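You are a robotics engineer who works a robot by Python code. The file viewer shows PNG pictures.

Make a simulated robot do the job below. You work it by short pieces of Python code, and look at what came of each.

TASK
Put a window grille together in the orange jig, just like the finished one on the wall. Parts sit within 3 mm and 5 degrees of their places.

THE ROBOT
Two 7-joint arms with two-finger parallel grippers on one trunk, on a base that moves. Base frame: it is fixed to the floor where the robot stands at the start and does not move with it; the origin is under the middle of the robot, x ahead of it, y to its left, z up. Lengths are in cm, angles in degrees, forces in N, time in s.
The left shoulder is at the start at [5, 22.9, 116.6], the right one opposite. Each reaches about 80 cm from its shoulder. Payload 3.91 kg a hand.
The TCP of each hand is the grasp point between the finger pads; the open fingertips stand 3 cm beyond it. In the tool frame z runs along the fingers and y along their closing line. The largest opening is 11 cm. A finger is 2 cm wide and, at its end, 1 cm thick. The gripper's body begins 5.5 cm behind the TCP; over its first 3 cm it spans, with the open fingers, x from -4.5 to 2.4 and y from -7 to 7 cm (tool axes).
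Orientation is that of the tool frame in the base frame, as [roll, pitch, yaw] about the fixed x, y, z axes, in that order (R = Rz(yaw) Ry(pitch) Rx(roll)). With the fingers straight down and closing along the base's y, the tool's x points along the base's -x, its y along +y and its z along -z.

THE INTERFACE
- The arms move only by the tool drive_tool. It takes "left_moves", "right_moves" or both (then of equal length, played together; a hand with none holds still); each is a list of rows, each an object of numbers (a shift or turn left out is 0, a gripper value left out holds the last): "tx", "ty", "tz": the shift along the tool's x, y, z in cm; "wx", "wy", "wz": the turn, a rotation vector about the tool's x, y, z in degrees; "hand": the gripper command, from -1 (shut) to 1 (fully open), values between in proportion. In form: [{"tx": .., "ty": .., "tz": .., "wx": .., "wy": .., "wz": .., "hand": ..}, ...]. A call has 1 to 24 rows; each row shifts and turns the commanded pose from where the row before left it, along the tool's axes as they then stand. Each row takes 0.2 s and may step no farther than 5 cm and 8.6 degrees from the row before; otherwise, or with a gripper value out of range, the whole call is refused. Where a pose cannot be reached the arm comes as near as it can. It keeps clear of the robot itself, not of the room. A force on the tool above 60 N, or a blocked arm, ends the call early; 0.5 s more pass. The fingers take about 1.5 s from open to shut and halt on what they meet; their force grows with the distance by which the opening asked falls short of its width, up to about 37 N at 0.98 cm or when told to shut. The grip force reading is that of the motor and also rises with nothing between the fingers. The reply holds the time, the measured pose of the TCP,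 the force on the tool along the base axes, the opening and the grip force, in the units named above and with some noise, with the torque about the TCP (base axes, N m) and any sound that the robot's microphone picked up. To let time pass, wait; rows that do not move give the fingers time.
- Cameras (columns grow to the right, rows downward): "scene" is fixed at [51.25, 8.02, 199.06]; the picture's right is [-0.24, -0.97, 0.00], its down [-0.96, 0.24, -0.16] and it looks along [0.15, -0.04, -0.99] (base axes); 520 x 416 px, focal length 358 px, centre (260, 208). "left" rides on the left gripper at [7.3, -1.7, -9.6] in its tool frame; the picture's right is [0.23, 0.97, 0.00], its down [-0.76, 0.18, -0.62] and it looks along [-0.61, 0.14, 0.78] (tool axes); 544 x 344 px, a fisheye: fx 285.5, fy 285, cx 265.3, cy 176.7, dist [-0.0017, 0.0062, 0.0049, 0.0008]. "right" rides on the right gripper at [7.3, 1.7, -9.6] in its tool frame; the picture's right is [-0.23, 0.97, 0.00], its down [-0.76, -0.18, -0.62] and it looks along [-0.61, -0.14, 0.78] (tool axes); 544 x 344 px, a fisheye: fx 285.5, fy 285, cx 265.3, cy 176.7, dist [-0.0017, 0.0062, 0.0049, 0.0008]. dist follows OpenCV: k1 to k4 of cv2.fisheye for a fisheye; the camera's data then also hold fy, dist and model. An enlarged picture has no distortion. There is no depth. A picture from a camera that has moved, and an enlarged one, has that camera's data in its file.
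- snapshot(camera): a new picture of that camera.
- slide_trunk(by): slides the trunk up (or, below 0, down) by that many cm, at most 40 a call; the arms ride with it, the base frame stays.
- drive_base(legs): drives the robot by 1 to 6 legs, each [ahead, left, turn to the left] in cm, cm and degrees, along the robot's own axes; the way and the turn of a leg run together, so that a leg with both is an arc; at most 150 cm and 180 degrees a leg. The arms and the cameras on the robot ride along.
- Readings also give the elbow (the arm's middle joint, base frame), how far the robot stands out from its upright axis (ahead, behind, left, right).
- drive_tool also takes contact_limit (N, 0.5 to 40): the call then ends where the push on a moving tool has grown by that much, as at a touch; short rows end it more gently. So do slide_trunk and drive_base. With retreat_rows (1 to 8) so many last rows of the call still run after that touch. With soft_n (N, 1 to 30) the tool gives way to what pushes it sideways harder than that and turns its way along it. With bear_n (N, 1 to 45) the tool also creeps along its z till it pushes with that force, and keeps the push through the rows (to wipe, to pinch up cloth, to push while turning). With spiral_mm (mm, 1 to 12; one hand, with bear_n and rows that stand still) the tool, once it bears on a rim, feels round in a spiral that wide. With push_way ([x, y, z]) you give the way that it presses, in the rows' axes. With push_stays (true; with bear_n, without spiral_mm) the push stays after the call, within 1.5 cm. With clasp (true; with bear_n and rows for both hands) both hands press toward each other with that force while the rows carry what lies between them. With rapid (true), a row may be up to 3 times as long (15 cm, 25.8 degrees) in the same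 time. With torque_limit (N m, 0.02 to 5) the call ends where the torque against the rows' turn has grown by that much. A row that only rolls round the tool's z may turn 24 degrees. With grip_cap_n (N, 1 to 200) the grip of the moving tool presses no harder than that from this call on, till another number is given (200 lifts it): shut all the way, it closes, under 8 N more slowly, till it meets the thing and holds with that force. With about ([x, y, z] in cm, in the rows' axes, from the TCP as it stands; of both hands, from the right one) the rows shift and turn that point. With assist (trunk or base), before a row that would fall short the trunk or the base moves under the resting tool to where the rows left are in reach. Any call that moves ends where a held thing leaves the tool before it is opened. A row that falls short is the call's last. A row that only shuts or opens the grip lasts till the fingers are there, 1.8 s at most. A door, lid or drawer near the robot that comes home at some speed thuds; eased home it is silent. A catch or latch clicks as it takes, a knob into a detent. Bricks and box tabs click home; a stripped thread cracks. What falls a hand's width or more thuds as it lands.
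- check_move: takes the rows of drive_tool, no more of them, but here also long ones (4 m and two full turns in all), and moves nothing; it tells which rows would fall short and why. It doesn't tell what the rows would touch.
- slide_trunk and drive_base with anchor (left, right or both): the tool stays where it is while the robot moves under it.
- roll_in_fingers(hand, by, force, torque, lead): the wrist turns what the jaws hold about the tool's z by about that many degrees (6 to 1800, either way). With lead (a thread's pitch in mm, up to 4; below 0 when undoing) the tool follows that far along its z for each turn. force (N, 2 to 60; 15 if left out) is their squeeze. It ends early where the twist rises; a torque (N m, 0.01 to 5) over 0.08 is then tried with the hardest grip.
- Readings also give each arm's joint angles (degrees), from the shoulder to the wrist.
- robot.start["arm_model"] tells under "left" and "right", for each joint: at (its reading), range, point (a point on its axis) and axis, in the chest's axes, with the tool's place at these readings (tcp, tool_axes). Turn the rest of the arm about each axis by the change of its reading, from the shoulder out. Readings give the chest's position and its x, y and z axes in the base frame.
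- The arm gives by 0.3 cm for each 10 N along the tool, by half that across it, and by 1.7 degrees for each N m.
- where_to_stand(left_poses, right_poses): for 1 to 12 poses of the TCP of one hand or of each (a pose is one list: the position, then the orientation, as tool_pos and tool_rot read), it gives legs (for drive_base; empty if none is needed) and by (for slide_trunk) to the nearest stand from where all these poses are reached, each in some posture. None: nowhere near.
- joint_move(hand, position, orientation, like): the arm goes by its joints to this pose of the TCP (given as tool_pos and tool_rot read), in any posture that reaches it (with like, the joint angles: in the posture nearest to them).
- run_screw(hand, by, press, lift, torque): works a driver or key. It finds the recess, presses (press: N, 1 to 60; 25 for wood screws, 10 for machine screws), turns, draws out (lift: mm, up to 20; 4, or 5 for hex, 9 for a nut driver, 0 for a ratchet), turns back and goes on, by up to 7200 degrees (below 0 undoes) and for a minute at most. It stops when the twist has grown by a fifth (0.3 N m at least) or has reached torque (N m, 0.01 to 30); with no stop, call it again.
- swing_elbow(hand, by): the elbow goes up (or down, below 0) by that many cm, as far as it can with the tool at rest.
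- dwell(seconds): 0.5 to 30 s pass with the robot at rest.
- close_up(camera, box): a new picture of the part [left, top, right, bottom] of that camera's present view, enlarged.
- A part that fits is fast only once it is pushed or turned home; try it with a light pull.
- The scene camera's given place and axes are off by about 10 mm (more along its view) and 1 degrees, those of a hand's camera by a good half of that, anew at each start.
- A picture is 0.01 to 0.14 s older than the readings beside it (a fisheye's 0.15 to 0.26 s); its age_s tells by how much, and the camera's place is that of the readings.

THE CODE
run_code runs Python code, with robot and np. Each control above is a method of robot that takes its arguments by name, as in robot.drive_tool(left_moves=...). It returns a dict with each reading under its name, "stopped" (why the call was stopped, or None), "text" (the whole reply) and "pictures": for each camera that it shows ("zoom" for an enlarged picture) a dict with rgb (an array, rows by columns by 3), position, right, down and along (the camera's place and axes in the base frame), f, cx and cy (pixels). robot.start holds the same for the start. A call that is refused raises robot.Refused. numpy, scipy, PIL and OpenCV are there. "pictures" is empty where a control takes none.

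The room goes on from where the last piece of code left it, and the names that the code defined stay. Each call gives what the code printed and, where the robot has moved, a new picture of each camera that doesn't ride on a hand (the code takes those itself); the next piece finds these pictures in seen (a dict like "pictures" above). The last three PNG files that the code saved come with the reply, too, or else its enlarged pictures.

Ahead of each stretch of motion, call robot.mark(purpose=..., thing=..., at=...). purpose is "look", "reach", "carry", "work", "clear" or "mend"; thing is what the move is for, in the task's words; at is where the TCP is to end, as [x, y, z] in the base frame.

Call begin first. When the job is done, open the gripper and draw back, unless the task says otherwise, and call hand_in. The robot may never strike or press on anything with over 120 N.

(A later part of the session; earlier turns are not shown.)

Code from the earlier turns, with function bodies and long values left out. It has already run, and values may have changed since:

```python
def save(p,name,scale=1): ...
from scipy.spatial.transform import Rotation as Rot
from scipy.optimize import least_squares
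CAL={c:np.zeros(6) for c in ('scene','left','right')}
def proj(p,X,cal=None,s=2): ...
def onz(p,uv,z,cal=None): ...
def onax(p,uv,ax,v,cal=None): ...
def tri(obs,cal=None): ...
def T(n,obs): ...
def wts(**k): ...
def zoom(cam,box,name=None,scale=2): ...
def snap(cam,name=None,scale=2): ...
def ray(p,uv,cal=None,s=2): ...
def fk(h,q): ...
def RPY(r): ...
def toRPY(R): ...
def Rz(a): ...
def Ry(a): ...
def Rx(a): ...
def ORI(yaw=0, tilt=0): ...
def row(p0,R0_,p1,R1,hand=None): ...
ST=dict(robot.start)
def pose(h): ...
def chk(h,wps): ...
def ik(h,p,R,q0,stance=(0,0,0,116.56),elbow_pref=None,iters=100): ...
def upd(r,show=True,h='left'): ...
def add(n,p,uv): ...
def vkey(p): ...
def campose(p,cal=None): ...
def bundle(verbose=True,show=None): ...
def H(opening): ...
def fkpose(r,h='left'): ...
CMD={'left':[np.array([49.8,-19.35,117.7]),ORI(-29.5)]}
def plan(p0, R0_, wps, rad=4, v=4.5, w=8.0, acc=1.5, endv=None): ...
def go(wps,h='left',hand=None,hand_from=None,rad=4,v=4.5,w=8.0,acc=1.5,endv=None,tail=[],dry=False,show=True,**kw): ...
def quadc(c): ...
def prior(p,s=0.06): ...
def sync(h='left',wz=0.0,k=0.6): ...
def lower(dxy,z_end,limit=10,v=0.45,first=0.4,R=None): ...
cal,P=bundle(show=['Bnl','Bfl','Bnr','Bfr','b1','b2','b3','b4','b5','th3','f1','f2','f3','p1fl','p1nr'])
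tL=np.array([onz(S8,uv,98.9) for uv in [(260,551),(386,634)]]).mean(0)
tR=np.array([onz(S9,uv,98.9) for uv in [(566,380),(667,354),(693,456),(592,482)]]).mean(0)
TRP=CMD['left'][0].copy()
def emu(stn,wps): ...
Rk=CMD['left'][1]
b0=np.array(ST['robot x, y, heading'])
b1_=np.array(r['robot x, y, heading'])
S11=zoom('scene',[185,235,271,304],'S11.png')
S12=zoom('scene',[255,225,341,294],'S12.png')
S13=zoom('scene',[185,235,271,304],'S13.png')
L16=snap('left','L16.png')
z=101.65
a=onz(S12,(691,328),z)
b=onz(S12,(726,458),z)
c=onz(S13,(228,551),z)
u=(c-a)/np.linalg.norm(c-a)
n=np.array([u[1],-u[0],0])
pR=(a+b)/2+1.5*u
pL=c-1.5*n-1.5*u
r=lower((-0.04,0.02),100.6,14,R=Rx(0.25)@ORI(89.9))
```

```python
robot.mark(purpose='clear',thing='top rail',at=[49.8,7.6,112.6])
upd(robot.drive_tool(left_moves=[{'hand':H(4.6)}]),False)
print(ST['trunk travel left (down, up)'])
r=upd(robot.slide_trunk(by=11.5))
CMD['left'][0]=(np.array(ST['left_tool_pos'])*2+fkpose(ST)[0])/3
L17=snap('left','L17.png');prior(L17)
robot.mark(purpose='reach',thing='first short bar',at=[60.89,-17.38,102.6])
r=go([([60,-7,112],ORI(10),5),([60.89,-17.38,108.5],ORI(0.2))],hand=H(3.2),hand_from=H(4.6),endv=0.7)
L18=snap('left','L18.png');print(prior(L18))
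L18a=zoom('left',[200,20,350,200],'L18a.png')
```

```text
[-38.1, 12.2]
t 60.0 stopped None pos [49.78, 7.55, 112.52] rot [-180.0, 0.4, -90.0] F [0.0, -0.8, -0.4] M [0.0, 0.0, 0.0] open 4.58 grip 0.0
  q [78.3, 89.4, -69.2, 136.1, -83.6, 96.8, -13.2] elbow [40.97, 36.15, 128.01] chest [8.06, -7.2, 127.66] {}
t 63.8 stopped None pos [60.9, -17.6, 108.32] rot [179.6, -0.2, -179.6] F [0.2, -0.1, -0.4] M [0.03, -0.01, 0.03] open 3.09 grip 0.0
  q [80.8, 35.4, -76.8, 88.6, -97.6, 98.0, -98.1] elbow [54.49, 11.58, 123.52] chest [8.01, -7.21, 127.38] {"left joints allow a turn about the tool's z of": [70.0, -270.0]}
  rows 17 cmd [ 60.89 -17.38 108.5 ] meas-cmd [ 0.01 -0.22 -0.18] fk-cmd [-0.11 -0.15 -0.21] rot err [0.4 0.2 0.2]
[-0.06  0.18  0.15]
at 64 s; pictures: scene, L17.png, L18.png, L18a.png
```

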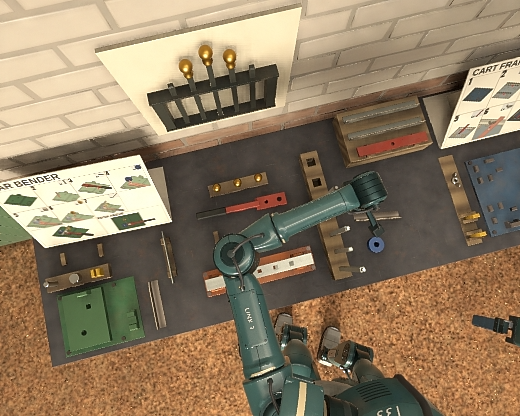

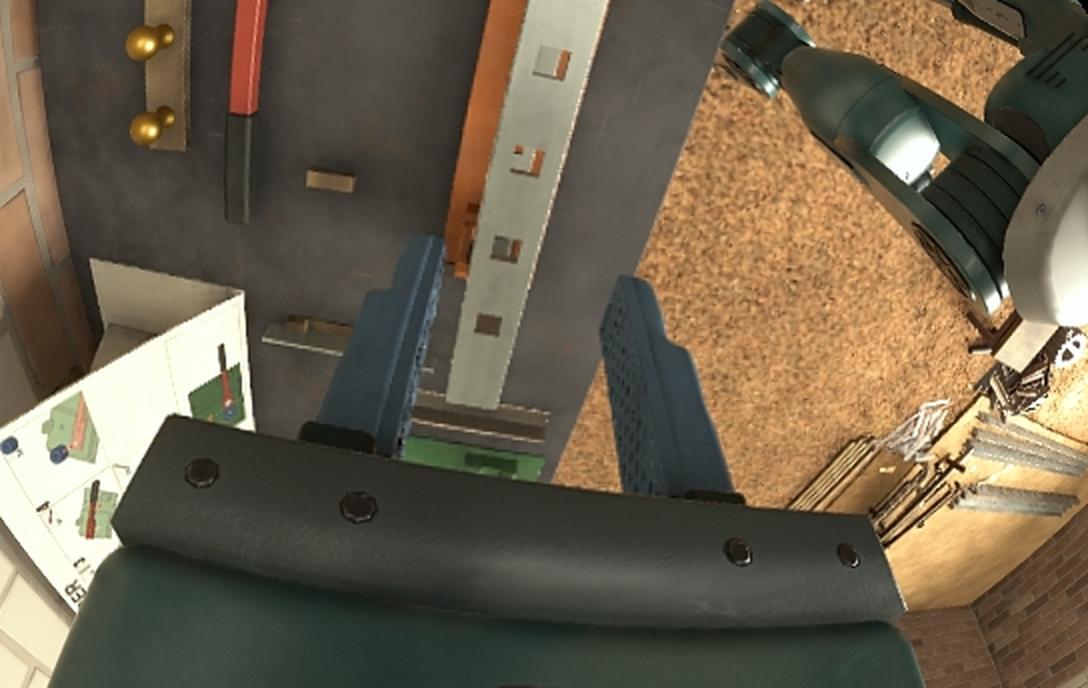

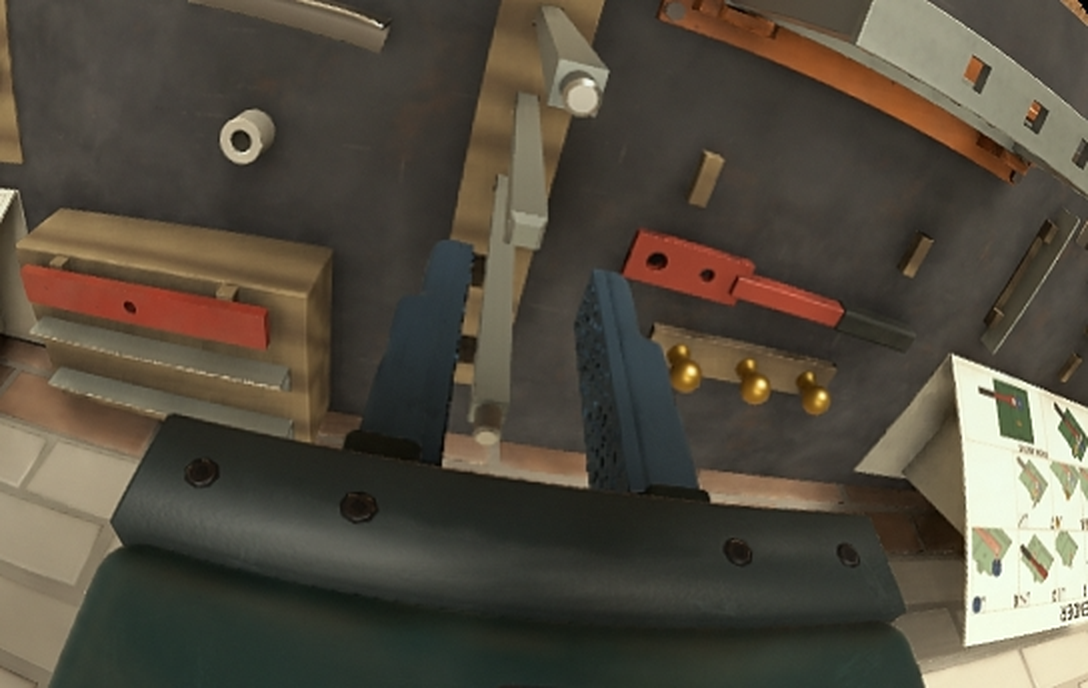

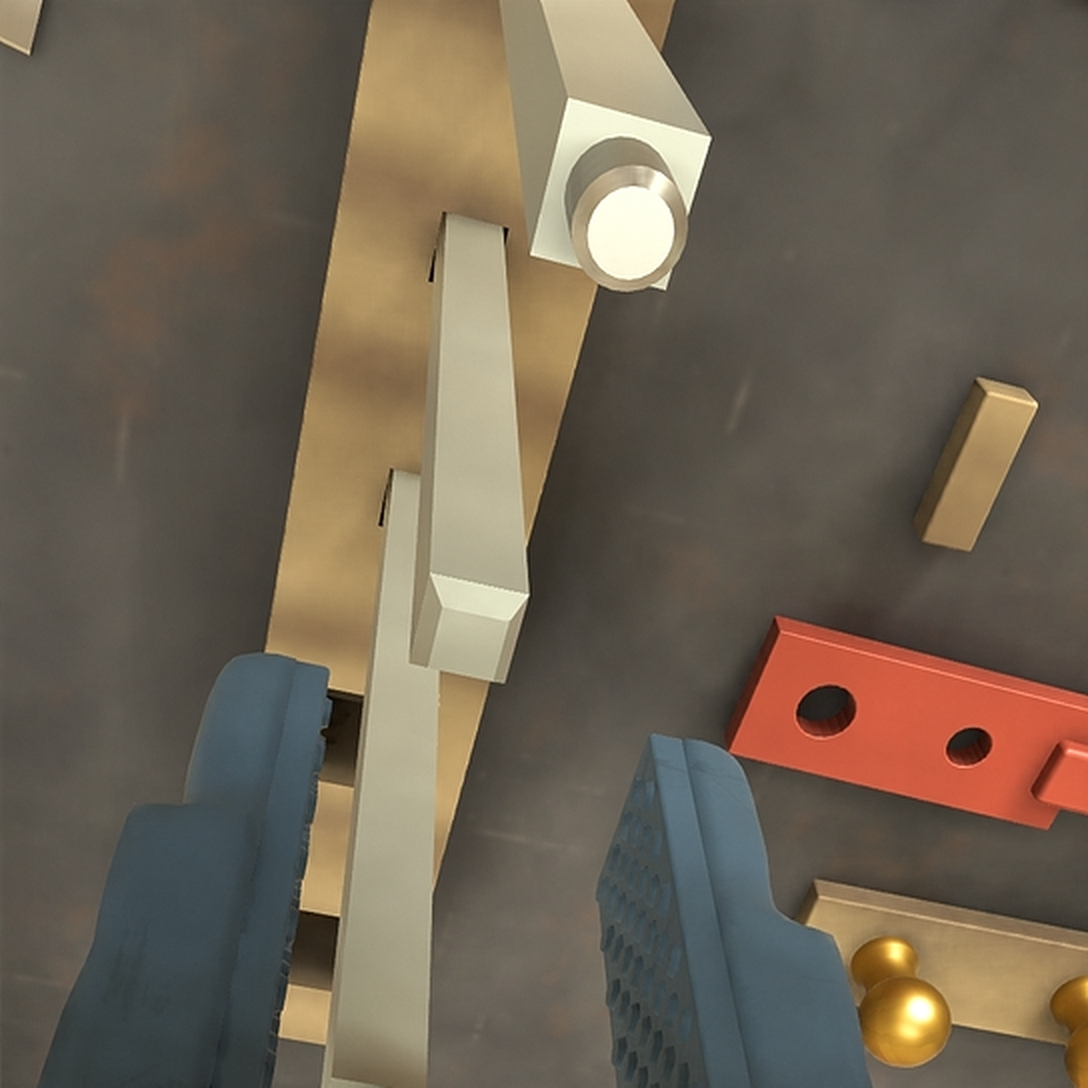

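```python
CMD['left'][0]=CMD['left'][0]+np.array([0,-0.14,-0.15]);CMD['left'][1]=Rot.from_rotvec(np.radians([.3,.15,.1])).as_matrix()@CMD['left'][1]
prior(L18a,0.08)
new=[(L18a,'b3',(631,232)),(L18a,'b4',quadc([(441,607),(510,621),(493,681),(428,667)])),(L18a,'f3',(905,1021)),(L18,'b5',(487,437)),(L18,'f2',(755,389)),(L18,'f1',(816,399))]
for p,n,uv in new: print(n,onz(p,uv,P[n][2]),P[n]);add(n,p,uv)
cal,P=bundle(show=['Bnl','Bfl','Bnr','Bfr','b1','b2','b3','b4','b5','f1','f2','f3']);CAL.update(cal)
b=P['b4'];assert np.linalg.norm(b-[60.89,-17.38,102.7])<0.35
r=go([([b[0],b[1],106.5],ORI(0.2)),([b[0],b[1],102.65],ORI(0.2))],acc=1.2,endv=0.6,tail=[{'hand':-1}])
GB=CMD['left'][0].copy()
L19a=zoom('left',[200,20,350,200],'L19a.png');print(prior(L19a))
S16=zoom('scene',[245,225,331,294],'S16.png')
print([onz(L17,uv,99.47) for uv in [(552,63),(526,160),(505,249),(488,324)]])
```

```text
b3 [ 55.26 -17.56 106.34] [ 55.39 -17.4  106.34]
b4 [ 60.75 -17.57 102.7 ] [ 60.89 -17.38 102.7 ]
f3 [79.18  0.42 84.17] [79.33  0.7  84.17]
b5 [ 66.21 -17.56 106.33] [ 66.37 -17.35 106.33]
f2 [79.21  7.3  84.17] [79.27  7.71 84.17]
f1 [79.03 14.21 84.17] [79.26 14.7  84.17]
scene [ 0.32 -0.35  0.54  0.15  0.27 -0.25]
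left [ 0.19 -0.13 -1.27 -0.31 -0.07 -0.08]
right [ 0.09 -0.32  0.46 -0.13  0.    0.32]
('left', array([ 32.03,  11.91, 127.21])) [-0.06  0.02  0.03 -0.02 -0.03  0.02]
('left', array([ 42.77, -17.26, 127.2 ])) [-0.14  0.06 -0.02  0.    0.05  0.01]
('left', array([ 51.28,  13.59, 109.68])) [ 0.11  0.08  0.    0.   -0.01 -0.01]
('left', array([ 53.65, -19.42, 117.82])) [-0.01  0.17  0.12  0.05 -0.    0.04]
('left', array([ 58.05,  -4.38, 108.86])) [ 0.04  0.08  0.09 -0.03  0.01 -0.01]
('left', array([65.39,  0.18, 93.18])) [ 0.18  0.1   0.05 -0.   -0.03  0.01]
('left', array([65.49,  0.22, 99.57])) [-0.01  0.02  0.09  0.01  0.01 -0.03]
('left', array([ 80.86, -15.71, 109.03])) [ 0.02  0.11  0.17  0.01  0.01 -0.01]
('left', array([ 81.7 , -24.61, 110.13])) [ 0.13  0.1  -0.06 -0.01 -0.   -0.02]
('right', array([ 24.64, -13.68, 126.9 ])) [-0.02  0.01 -0.03  0.   -0.   -0.01]
Bnl [46.54 24.82 81.61] 1.2
Bfl [52.75 24.79 81.61] 0.9
Bnr [46.72 -9.61 81.61] 2.1
Bfr [52.93 -9.6  81.61] 2.6
f1 [79.22 14.7  84.08] 1.0
f2 [79.23  7.71 84.08] 1.5
f3 [79.29  0.71 84.08] 0.7
b1 [ 44.36 -17.43 109.12] 2.9
b2 [ 49.82 -17.42 102.62] 4.4
b3 [ 55.32 -17.38 106.26] 1.6
b4 [ 60.82 -17.37 102.62] 1.3
b5 [ 66.3  -17.35 106.25] 1.9
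t 66.0 stopped None pos [60.92, -17.17, 102.71] rot [-179.9, 0.2, -179.8] F [0.3, 0.6, 0.0] M [-0.03, -0.04, 0.03] open 1.16 grip 37.0
  q [75.3, 36.2, -79.3, 88.8, -102.0, 91.6, -99.0] elbow [54.1, 12.43, 120.98] chest [8.01, -7.21, 127.38] {"left joints allow a turn about the tool's z of": [70.0, -280.0]}
  rows 7 cmd [ 60.82 -17.37 102.65] meas-cmd [0.1  0.2  0.06] fk-cmd [-0.11  0.21 -0.13] rot err [-0.1 -0.2 -0. ]
[ 0.06 -0.11  0.03]
[array([49.79,  3.14, 99.47]), array([49.84,  7.56, 99.47]), array([49.8 , 12.09, 99.47]), array([49.77, 16.56, 99.47])]
at 66 s; pictures: scene, L19a.png, S16.png
```

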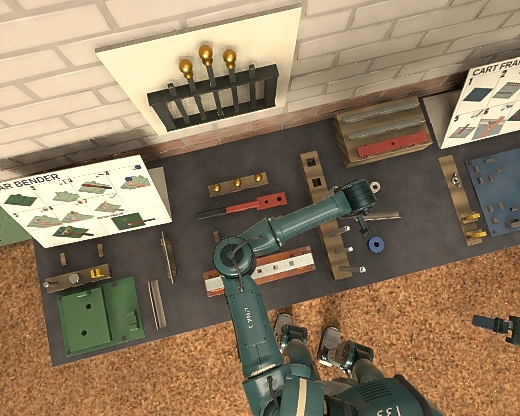

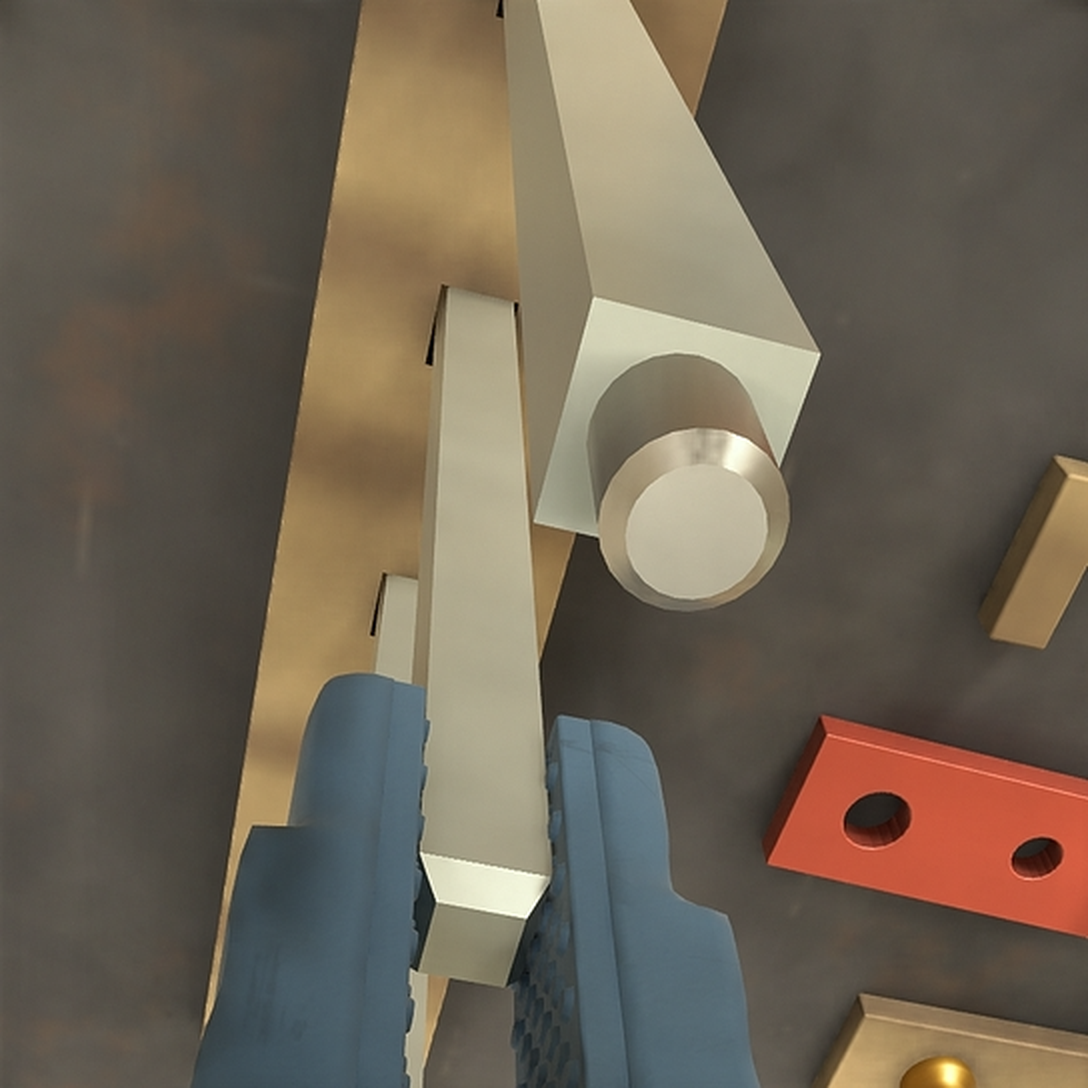

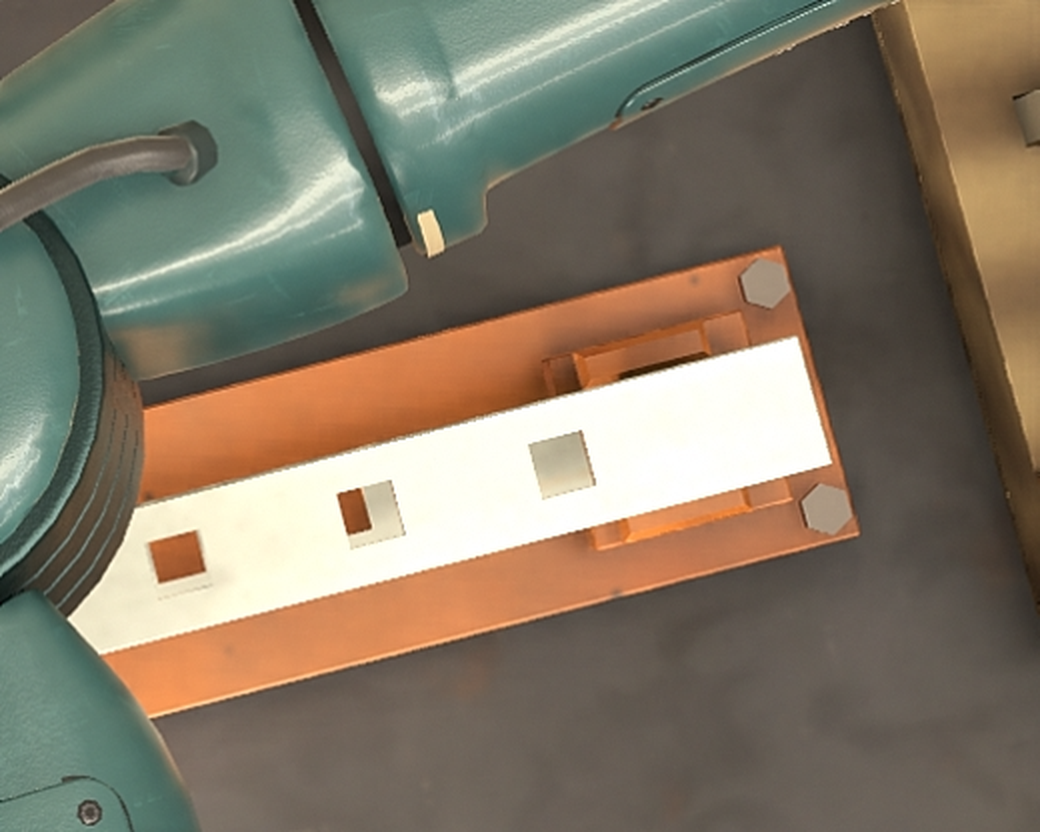

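```python
HOLE={1:np.array([49.76,16.58]),2:np.array([49.78,12.08]),3:np.array([49.81,7.58]),4:np.array([49.83,3.08]),5:np.array([49.86,-1.42])}
ZT=99.42;ZR=83.75
print([onz(S16,uv,ZT) for uv in [(181,564),(371,514),(562,465)]])
robot.mark(purpose='carry',thing='first short bar through the leftmost holes',at=[*HOLE[1],103.15])
r=go([([GB[0],GB[1],110.5],ORI(0.2),2.8),([57.5,6,123.2],ORI(0.3),4),([*HOLE[1],123.4],ORI(0.3),1.0),([*HOLE[1],122.1],ORI(0.3))],acc=1.0,endv=0.5)
L20=snap('left','L20.png');print(prior(L20))
L20a=zoom('left',[245,25,315,95],'L20a.png')
```

```text
[array([49.79,  7.55, 99.42]), array([49.83,  3.1 , 99.42]), array([49.85, -1.39, 99.42])]
18 rows; left hand would fall short: row 13, 14, 15, 16 (row 13: joint 6 at its end (1 is at the shoulder); short by 0.8 cm and 0.0 degrees; another posture of the arm reaches the last pose; with assist the robot looks for a place from which the rows are in reach)
Traceback (most recent call last):
  File "code47", line 6, in <module>
    r=go([([GB[0],GB[1],110.5],ORI(0.2),2.8),([57.5,6,123.2],ORI(0.3),4),([*HOLE[1],123.4],ORI(0.3),1.0),([*HOLE[1],122.1],ORI(0.3))],acc=1.0,endv=0.5)
  File "code20", line 92, in go
    print(len(rows),'rows;',c);assert dry,'not in reach';return poses
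                                      ^^^
AssertionError: not in reach
at 66 s; pictures: scene
```

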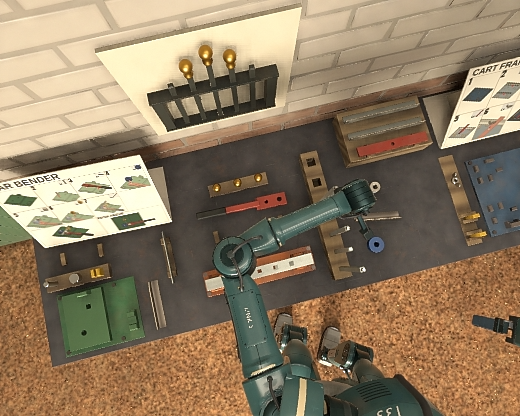

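```python
r=upd(robot.swing_elbow(hand='left',by=13))
wp=[([GB[0],GB[1],110.5],ORI(0.2),2.8),([57.5,6,123.2],ORI(0.3),4),([*HOLE[1],123.4],ORI(0.3),1.0),([*HOLE[1],122.1],ORI(0.3))]
r=go(wp,acc=1.0,endv=0.5)
L20=snap('left','L20.png');print(prior(L20))
L20a=zoom('left',[245,25,315,95],'L20a.png')
```

```text
t 67.5 stopped None pos [60.89, -17.22, 102.7] rot [-179.8, 0.2, -179.7] F [0.1, -1.0, 0.0] M [-0.1, -0.01, 0.04] open 1.16 grip 37.5
  q [105.8, 30.7, -124.6, 88.7, -74.5, 64.5, -99.7] elbow [53.86, 9.32, 134.03] chest [8.01, -7.11, 127.58] {}
18 rows; left hand would fall short: row 13, 14, 15, 16 (row 13: joint 6 at its end (1 is at the shoulder); short by 0.8 cm and 0.0 degrees; another posture of the arm reaches the last pose; with assist the robot looks for a place from which the rows are in reach)
Traceback (most recent call last):
  File "code48", line 4, in <module>
    r=go(wp,acc=1.0,endv=0.5)
  File "code20", line 92, in go
    print(len(rows),'rows;',c);assert dry,'not in reach';return poses
                                      ^^^
AssertionError: not in reach
at 68 s; pictures: scene
```

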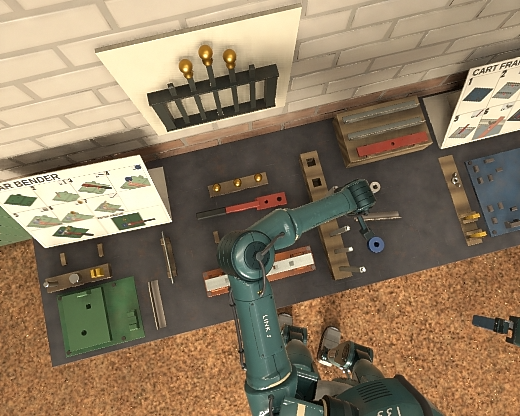

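```python
def fam(p,R,stn):
    Rb=Rz(stn[2]);pc=Rb.T@(np.asarray(p,float)-[stn[0],stn[1],stn[3]]);Rc=Rb.T@R
    out=[]
    for q1 in (80,100,120,140,160,170):
        def res(x):
            t,Q,_,_=fk('left',[q1,*x]);return np.concatenate([t-pc,np.degrees(Rot.from_matrix(Q@Rc.T).as_rotvec())*.5])
        s=least_squares(res,[70,-q1+40,110,-60,110,-110]);out.append((q1,s.x.round(0).tolist(),round(np.linalg.norm(s.fun),1)))
    return out
stn=(8.03,-7.1,-29.6,127.6)
for k,z in ((1,122.3),(2,123.5),(3,124.5),(5,123)):
    print(k);[print('  ',o) for o in fam([*HOLE[k],z],ORI(0.3),stn)]
for k in (1,2,3,4,5):
    print(k,[(z,'every' in chk('left',[([GB[0],GB[1],110],ORI(0)),([57.5,HOLE[k][1]-5,z],ORI(0)),([*HOLE[k],z],ORI(0))])) for z in (121,122,122.5,123,124,125,126)])
```

```text
1
   (80, [103.0, -51.0, 129.0, -69.0, 111.0, -120.0], np.float64(0.0))
   (100, [101.0, -68.0, 129.0, -70.0, 116.0, -118.0], np.float64(0.0))
   (120, [100.0, -86.0, 129.0, -71.0, 119.0, -117.0], np.float64(0.0))
   (140, [100.0, -103.0, 129.0, -72.0, 123.0, -116.0], np.float64(0.0))
   (160, [102.0, -121.0, 129.0, -73.0, 127.0, -114.0], np.float64(0.0))
   (170, [103.0, -129.0, 129.0, -74.0, 130.0, -113.0], np.float64(0.0))
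2
   (80, [92.0, -46.0, 129.0, -67.0, 116.0, -108.0], np.float64(0.0))
   (100, [91.0, -66.0, 129.0, -67.0, 116.0, -108.0], np.float64(0.0))
   (120, [91.0, -86.0, 129.0, -67.0, 117.0, -107.0], np.float64(0.0))
   (140, [91.0, -106.0, 129.0, -68.0, 117.0, -107.0], np.float64(0.0))
   (160, [91.0, -125.0, 129.0, -68.0, 117.0, -107.0], np.float64(0.0))
   (170, [92.0, -135.0, 129.0, -68.0, 118.0, -107.0], np.float64(0.0))
3
   (80, [79.0, -43.0, 127.0, -67.0, 120.0, -96.0], np.float64(0.0))
   (100, [81.0, -65.0, 127.0, -66.0, 116.0, -98.0], np.float64(0.0))
   (120, [82.0, -86.0, 127.0, -65.0, 113.0, -99.0], np.float64(0.0))
   (140, [82.0, -108.0, 127.0, -64.0, 111.0, -101.0], np.float64(0.0))
   (160, [80.0, -129.0, 127.0, -63.0, 107.0, -103.0], np.float64(0.0))
   (170, [78.0, -141.0, 127.0, -62.0, 105.0, -104.0], np.float64(0.0))
5
   (80, [58.0, -47.0, 124.0, -73.0, 121.0, -81.0], np.float64(0.0))
   (100, [64.0, -71.0, 124.0, -70.0, 110.0, -86.0], np.float64(0.0))
   (120, [65.0, -94.0, 124.0, -66.0, 102.0, -89.0], np.float64(0.0))
   (140, [63.0, -117.0, 124.0, -62.0, 94.0, -93.0], np.float64(0.0))
   (160, [54.0, -142.0, 124.0, -55.0, 82.0, -100.0], np.float64(0.0))
   (170, [43.0, -157.0, 124.0, -46.0, 72.0, -109.0], np.float64(0.0))
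1 [(121, True), (122, True), (122.5, True), (123, True), (124, False), (125, False), (126, False)]
2 [(121, True), (122, True), (122.5, True), (123, True), (124, False), (125, False), (126, False)]
3 [(121, True), (122, True), (122.5, True), (123, True), (124, True), (125, True), (126, True)]
4 [(121, True), (122, True), (122.5, True), (123, True), (124, True), (125, True), (126, True)]
5 [(121, True), (122, True), (122.5, True), (123, True), (124, True), (125, True), (126, True)]
at 68 s; pictures: scene
```

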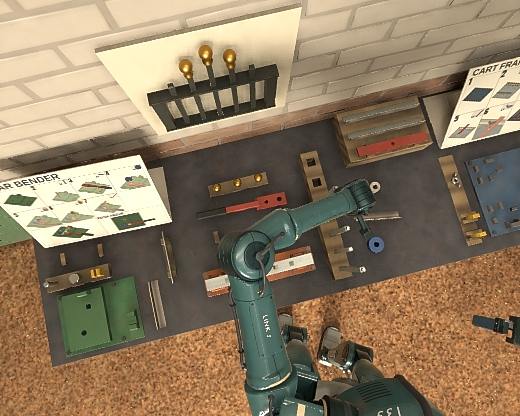

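```python
wp=[([GB[0],GB[1],110.5],ORI(0.2),2.8),([57.5,8,122.45],ORI(0.3),3),([*HOLE[1],122.3],ORI(0.3))]
r=go(wp,acc=1.0,endv=0.5)
L20=snap('left','L20.png');print(prior(L20))
L20a=zoom('left',[245,25,315,95],'L20a.png')
```

```text
t 72.1 stopped None pos [49.89, 16.75, 122.26] rot [180.0, 0.2, -179.8] F [0.1, -0.9, -1.4] M [0.0, -0.02, 0.0] open 1.16 grip 37.3
  q [98.8, 101.5, -66.5, 128.3, -70.3, 115.7, -119.2] elbow [35.05, 38.97, 127.62] chest [8.03, -7.07, 127.56] {"left joints allow a turn about the tool's z of": [50.0, -290.0]}
  rows 17 cmd [ 49.76  16.58 122.3 ] meas-cmd [ 0.13  0.17 -0.04] fk-cmd [0.07 0.29 0.06] rot err [ 0.  -0.2 -0.1]
[-0.1  -0.05  0.04]
at 72 s; pictures: scene, L20.png, L20a.png
```

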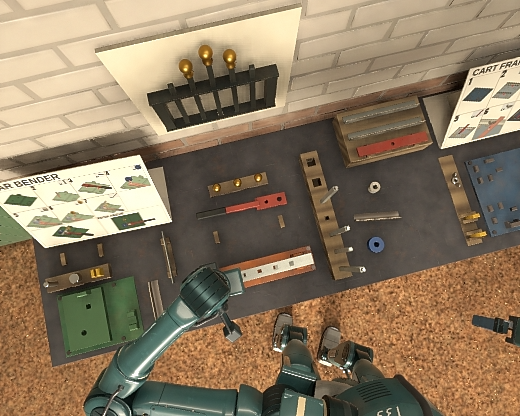

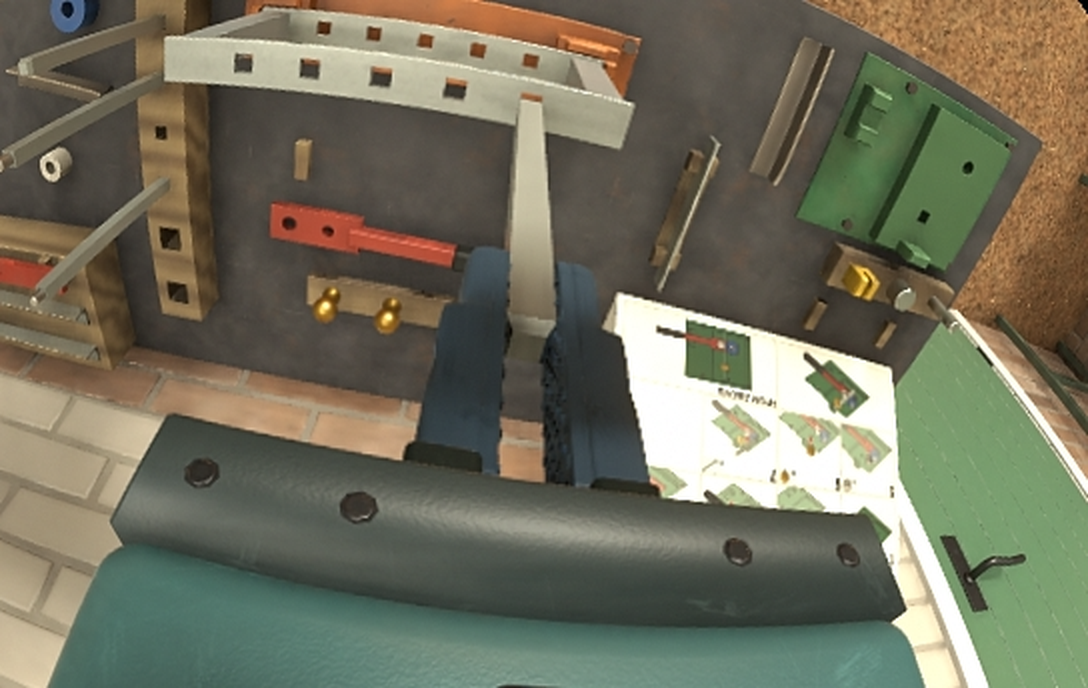

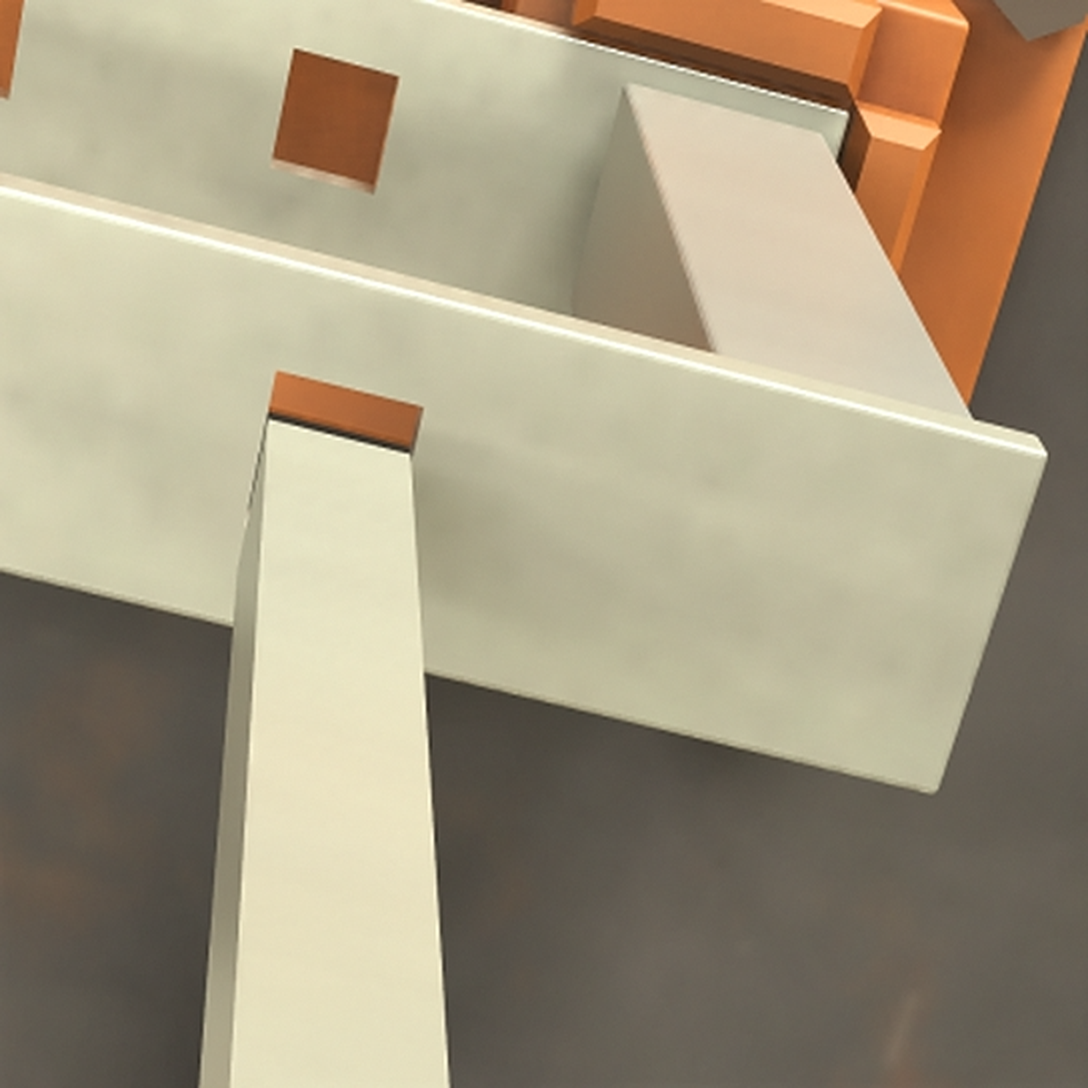

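```python
def edge(p,uvs,z,half):
    a=np.array([onz(p,uv,z) for uv in uvs]);d=a[1]-a[0]
    return a.mean(0)+[half,0,0],np.linalg.norm(d),np.degrees(np.arctan2(-d[0],d[1]))
def samepose(zoompic,posepic):
    q={k:v for k,v in posepic.items()}
    for k in ('f','cx','cy'): q[k]=zoompic[k]
    q.pop('model',None);return q
zt=122.28
tip=edge(L20a,[(269,418),(411,453)],zt-21.5,0.6);th=edge(L20a,[(277,371),(424,408)],ZT,0.645);bh=edge(L20a,[(295,48),(399,76)],ZR,0.645)
top=edge(samepose(L19a,L20a),[(420,852),(547,877)],zt-0.55,0.6)
for n,v in zip(('tip','th','bh','top'),(tip,th,bh,top)): print(n,v)
```

```text
tip (array([ 49.81,  16.7 , 100.78]), np.float64(1.199480235729726), np.float64(0.312941264483671))
th (array([49.8 , 16.78, 99.42]), np.float64(1.2862596973204758), np.float64(0.14695791922235102))
bh (array([49.85, 16.77, 83.75]), np.float64(1.2711617238226094), np.float64(-0.06766924084304618))
top (array([ 49.92,  16.75, 121.73]), np.float64(1.1709695474944732), np.float64(-0.2850626150278192))
at 72 s; pictures: none, as the robot has not moved
```

```python
print(edge(L19a,[(448,287),(513,302)],85.1,0.6),edge(L19a,[(420,852),(547,877)],102.1,0.6))
print(edge(L18a,[(447,213),(503,227)],85.1,0.6),edge(L18a,[(430,572),(529,594)],102.1,0.6))
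def trim(dtip,dtop,L=21.0):
    # pose that shifts the bar's tip by dtip and its top (at the TCP) by dtop
    p,R=CMD['left'];rel=np.array(dtop)-np.array(dtip)
    Q=Rot.from_rotvec([-rel[1]/L,rel[0]/L,0]).as_matrix()
    return Q@R
R_=trim((0.0,0.07),(-0.1,0.05))
r=lower((-0.1,0.05),119.3,5,R=R_)
assert not r['stopped']
L21a=zoom('left',[245,25,315,95],'L21a.png')
p,R_=CMD['left']
if np.linalg.norm(np.array(r['left_contact_force'])-[0,0,-2.2])<2.5:
    r=go([([p[0],p[1],106.6],R_)],v=1.5,acc=0.5,endv=0.3)
    L22a=zoom('left',[240,30,300,90],'L22a.png');prior(L22a)
    L22=snap('left','L22.png')
```

```text
(array([ 60.71, -17.32,  85.1 ]), np.float64(1.1693749439524335), np.float64(0.9764682118120727)) (array([ 60.85, -17.19, 102.1 ]), np.float64(1.1663242710915833), np.float64(-0.14995594354831954))
(array([ 60.77, -17.37,  85.1 ]), np.float64(1.1803749890576352), np.float64(0.48417151734199887)) (array([ 60.87, -17.36, 102.1 ]), np.float64(1.2055832845561727), np.float64(0.0025155565824177034))
stopped:  pos [49.76, 16.91, 119.15] fk [ 49.75  16.93 119.25] rot [-179.9, 0.3, -179.8] F [1.1, 0.3, -2.4] M [-0.04, -0.08, 0.0] open 1.16 []
t 76.8 stopped None pos [49.87, 16.87, 106.81] rot [-179.8, 0.2, -179.8] F [0.5, -0.8, -2.1] M [-0.09, -0.05, -0.01] open 1.16 grip 36.8
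  q [83.0, 109.7, -88.9, 135.4, -92.4, 84.1, -124.4] elbow [31.57, 40.65, 128.78] chest [8.05, -7.09, 127.56] {"left joints allow a turn about the tool's z of": [40.0, -290.0]}
  rows 13 cmd [ 49.66  16.63 106.6 ] meas-cmd [0.21 0.24 0.21] fk-cmd [0.12 0.3  0.06] rot err [-0.25  0.07 -0.1 ]
at 77 s; pictures: scene, L21a.png, L22a.png, L22.png
```

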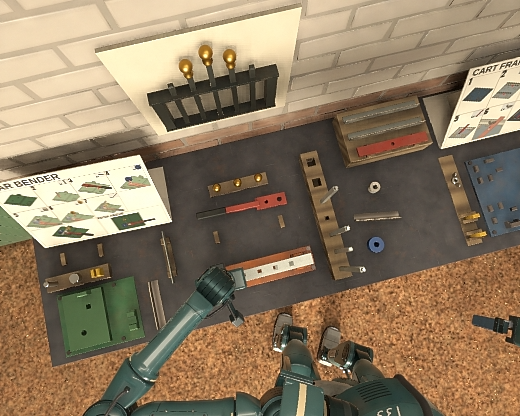

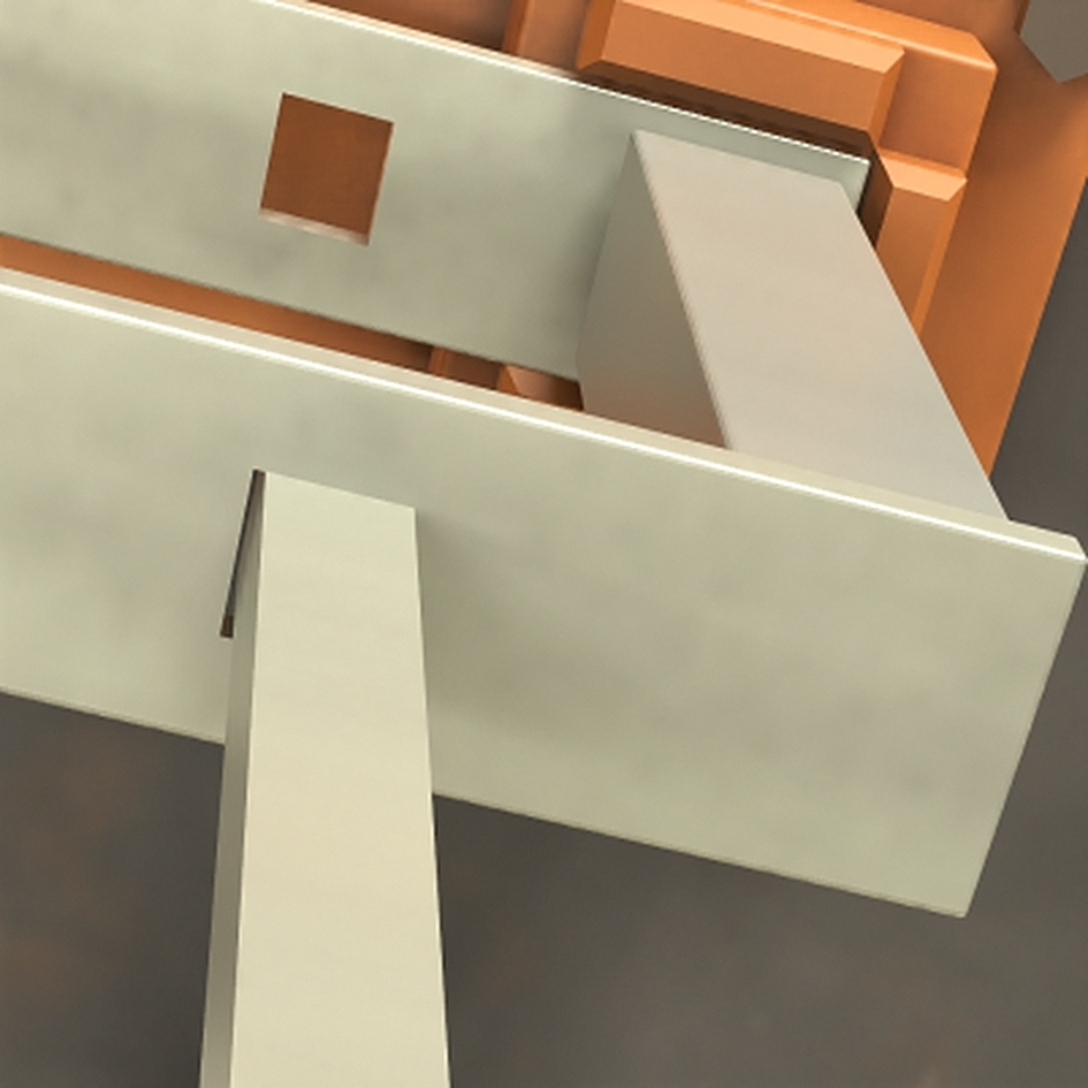

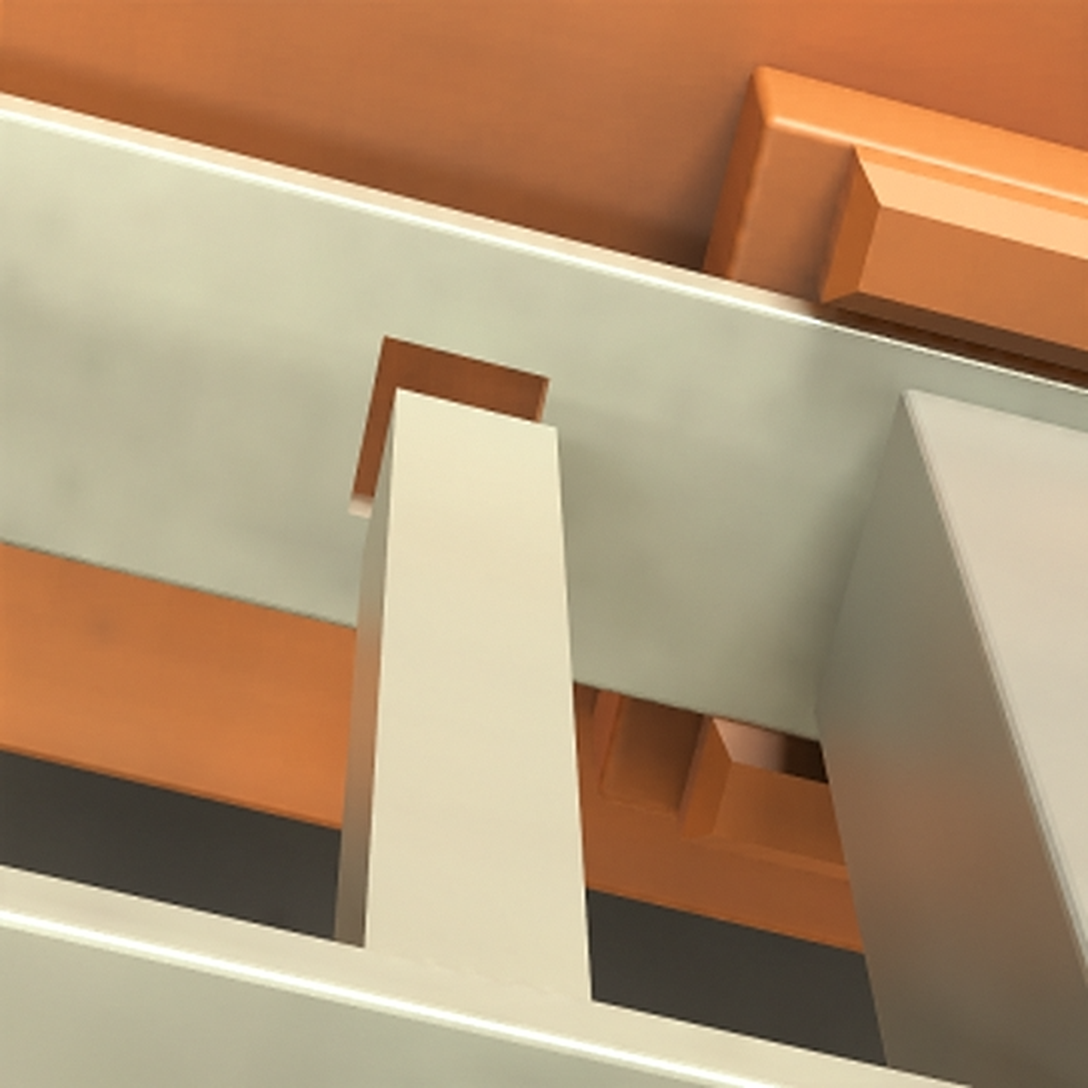

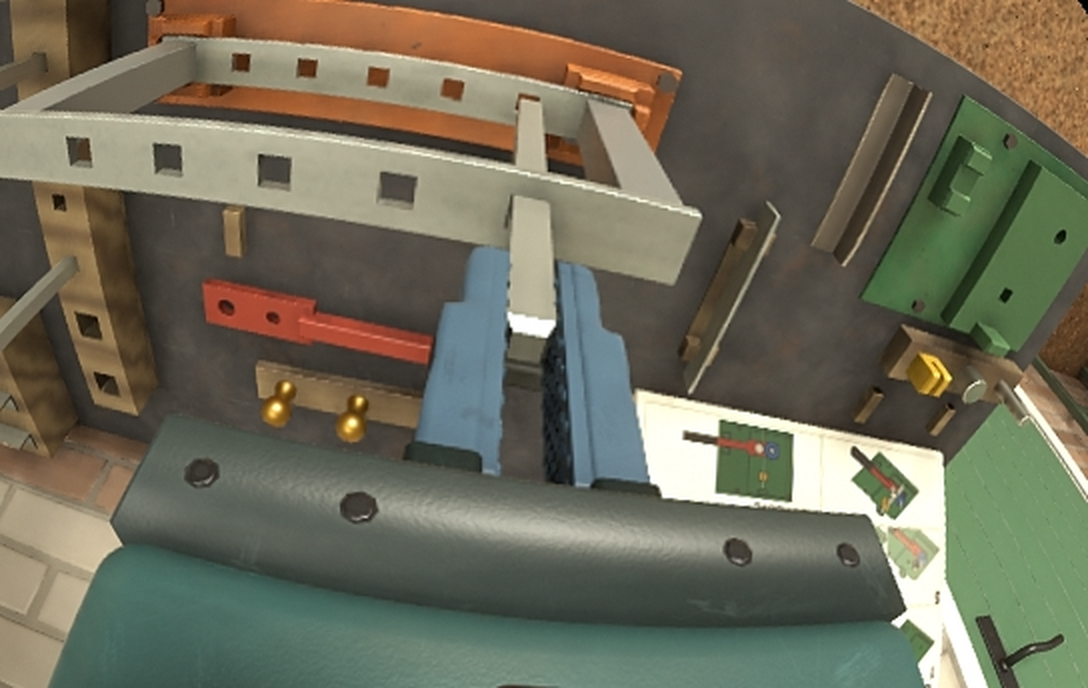

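```python
tip=edge(L22a,[(398,388),(556,428)],106.75-21.5,0.6);bh=edge(L22a,[(386,336),(550,379)],ZR,0.645);print(tip,bh)
e=(bh[0]-tip[0])[:2];print(e);assert np.abs(e).max()<0.25
r=lower(e*0.8,102.7,8)
L23=snap('left','L23.png')
```

```text
(array([49.65, 16.74, 85.25]), np.float64(1.1850907768234735), np.float64(0.17549377703701133)) (array([49.72, 16.67, 83.75]), np.float64(1.2802000180383877), np.float64(-0.19042247367661735))
[ 0.07 -0.07]
stopped: stopped in row 9 (left hand): the force on the tool changed by as much pos [49.81, 16.75, 103.19] fk [ 49.8   16.93 103.12] rot [180.0, 0.2, -179.8] F [0.0, 0.2, -0.3] M [-0.06, -0.02, 0.0] open 1.16 []
at 79 s; pictures: scene, L23.png
```

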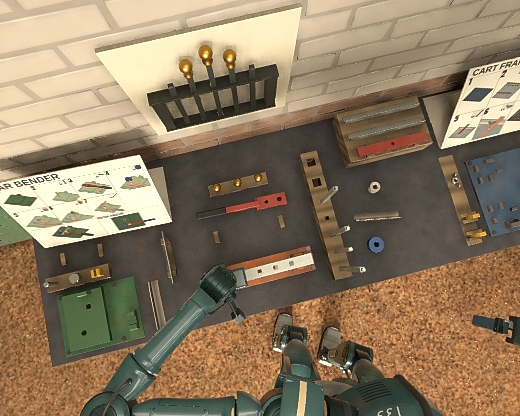

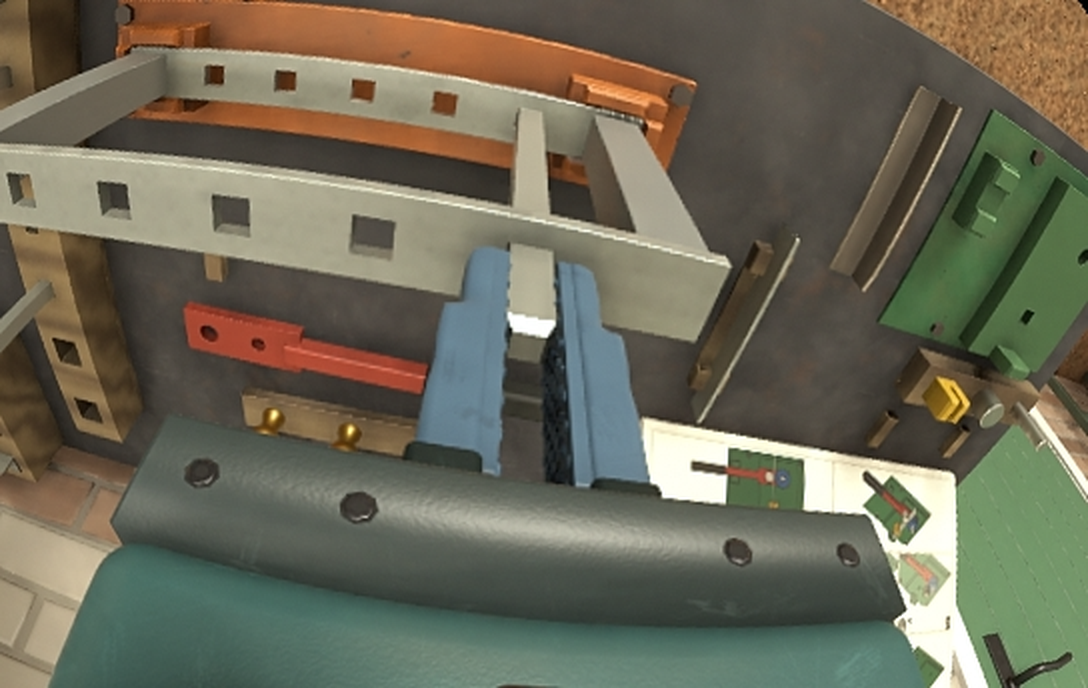

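```python
CMD['left'][0]=CMD['left'][0]+[0.08,0.2,0]
def release(thing,op,zc):
    p=CMD['left'][0];robot.mark(purpose='clear',thing=thing,at=[float(p[0]),float(p[1]),zc])
    upd(robot.drive_tool(left_moves=[{'hand':H(op)}]),False);return p
p=release('first short bar',3.2,109)
b=P['b2']
robot.mark(purpose='reach',thing='second short bar',at=[b[0],b[1],102.65])
r=go([([p[0],p[1],110],ORI(0.2),2.5),([b[0],b[1],109],ORI(0.2),1.5),([b[0],b[1],106.8],ORI(0.2))],endv=0.7)
L24a=zoom('left',[200,20,350,200],'L24a.png');prior(L24a)
R3=zoom('right',[430,20,544,170],'R3.png')
```

```text
t 83.3 stopped None pos [49.79, -17.59, 106.86] rot [180.0, 0.2, -179.8] F [0.7, -0.1, 0.3] M [-0.01, -0.03, -0.03] open 3.24 grip 0.0
  q [83.5, 36.7, -85.4, 110.5, -94.8, 92.5, -76.7] elbow [54.85, 12.12, 124.83] chest [8.06, -7.24, 127.41] {"left joints allow a turn about the tool's z of": [90.0, -250.0]}
  rows 14 cmd [ 49.82 -17.42 106.8 ] meas-cmd [-0.03 -0.17  0.06] fk-cmd [-0.03 -0.16 -0.05] rot err [ 0.  -0.2 -0. ]
at 83 s; pictures: scene, L24a.png, R3.png
```

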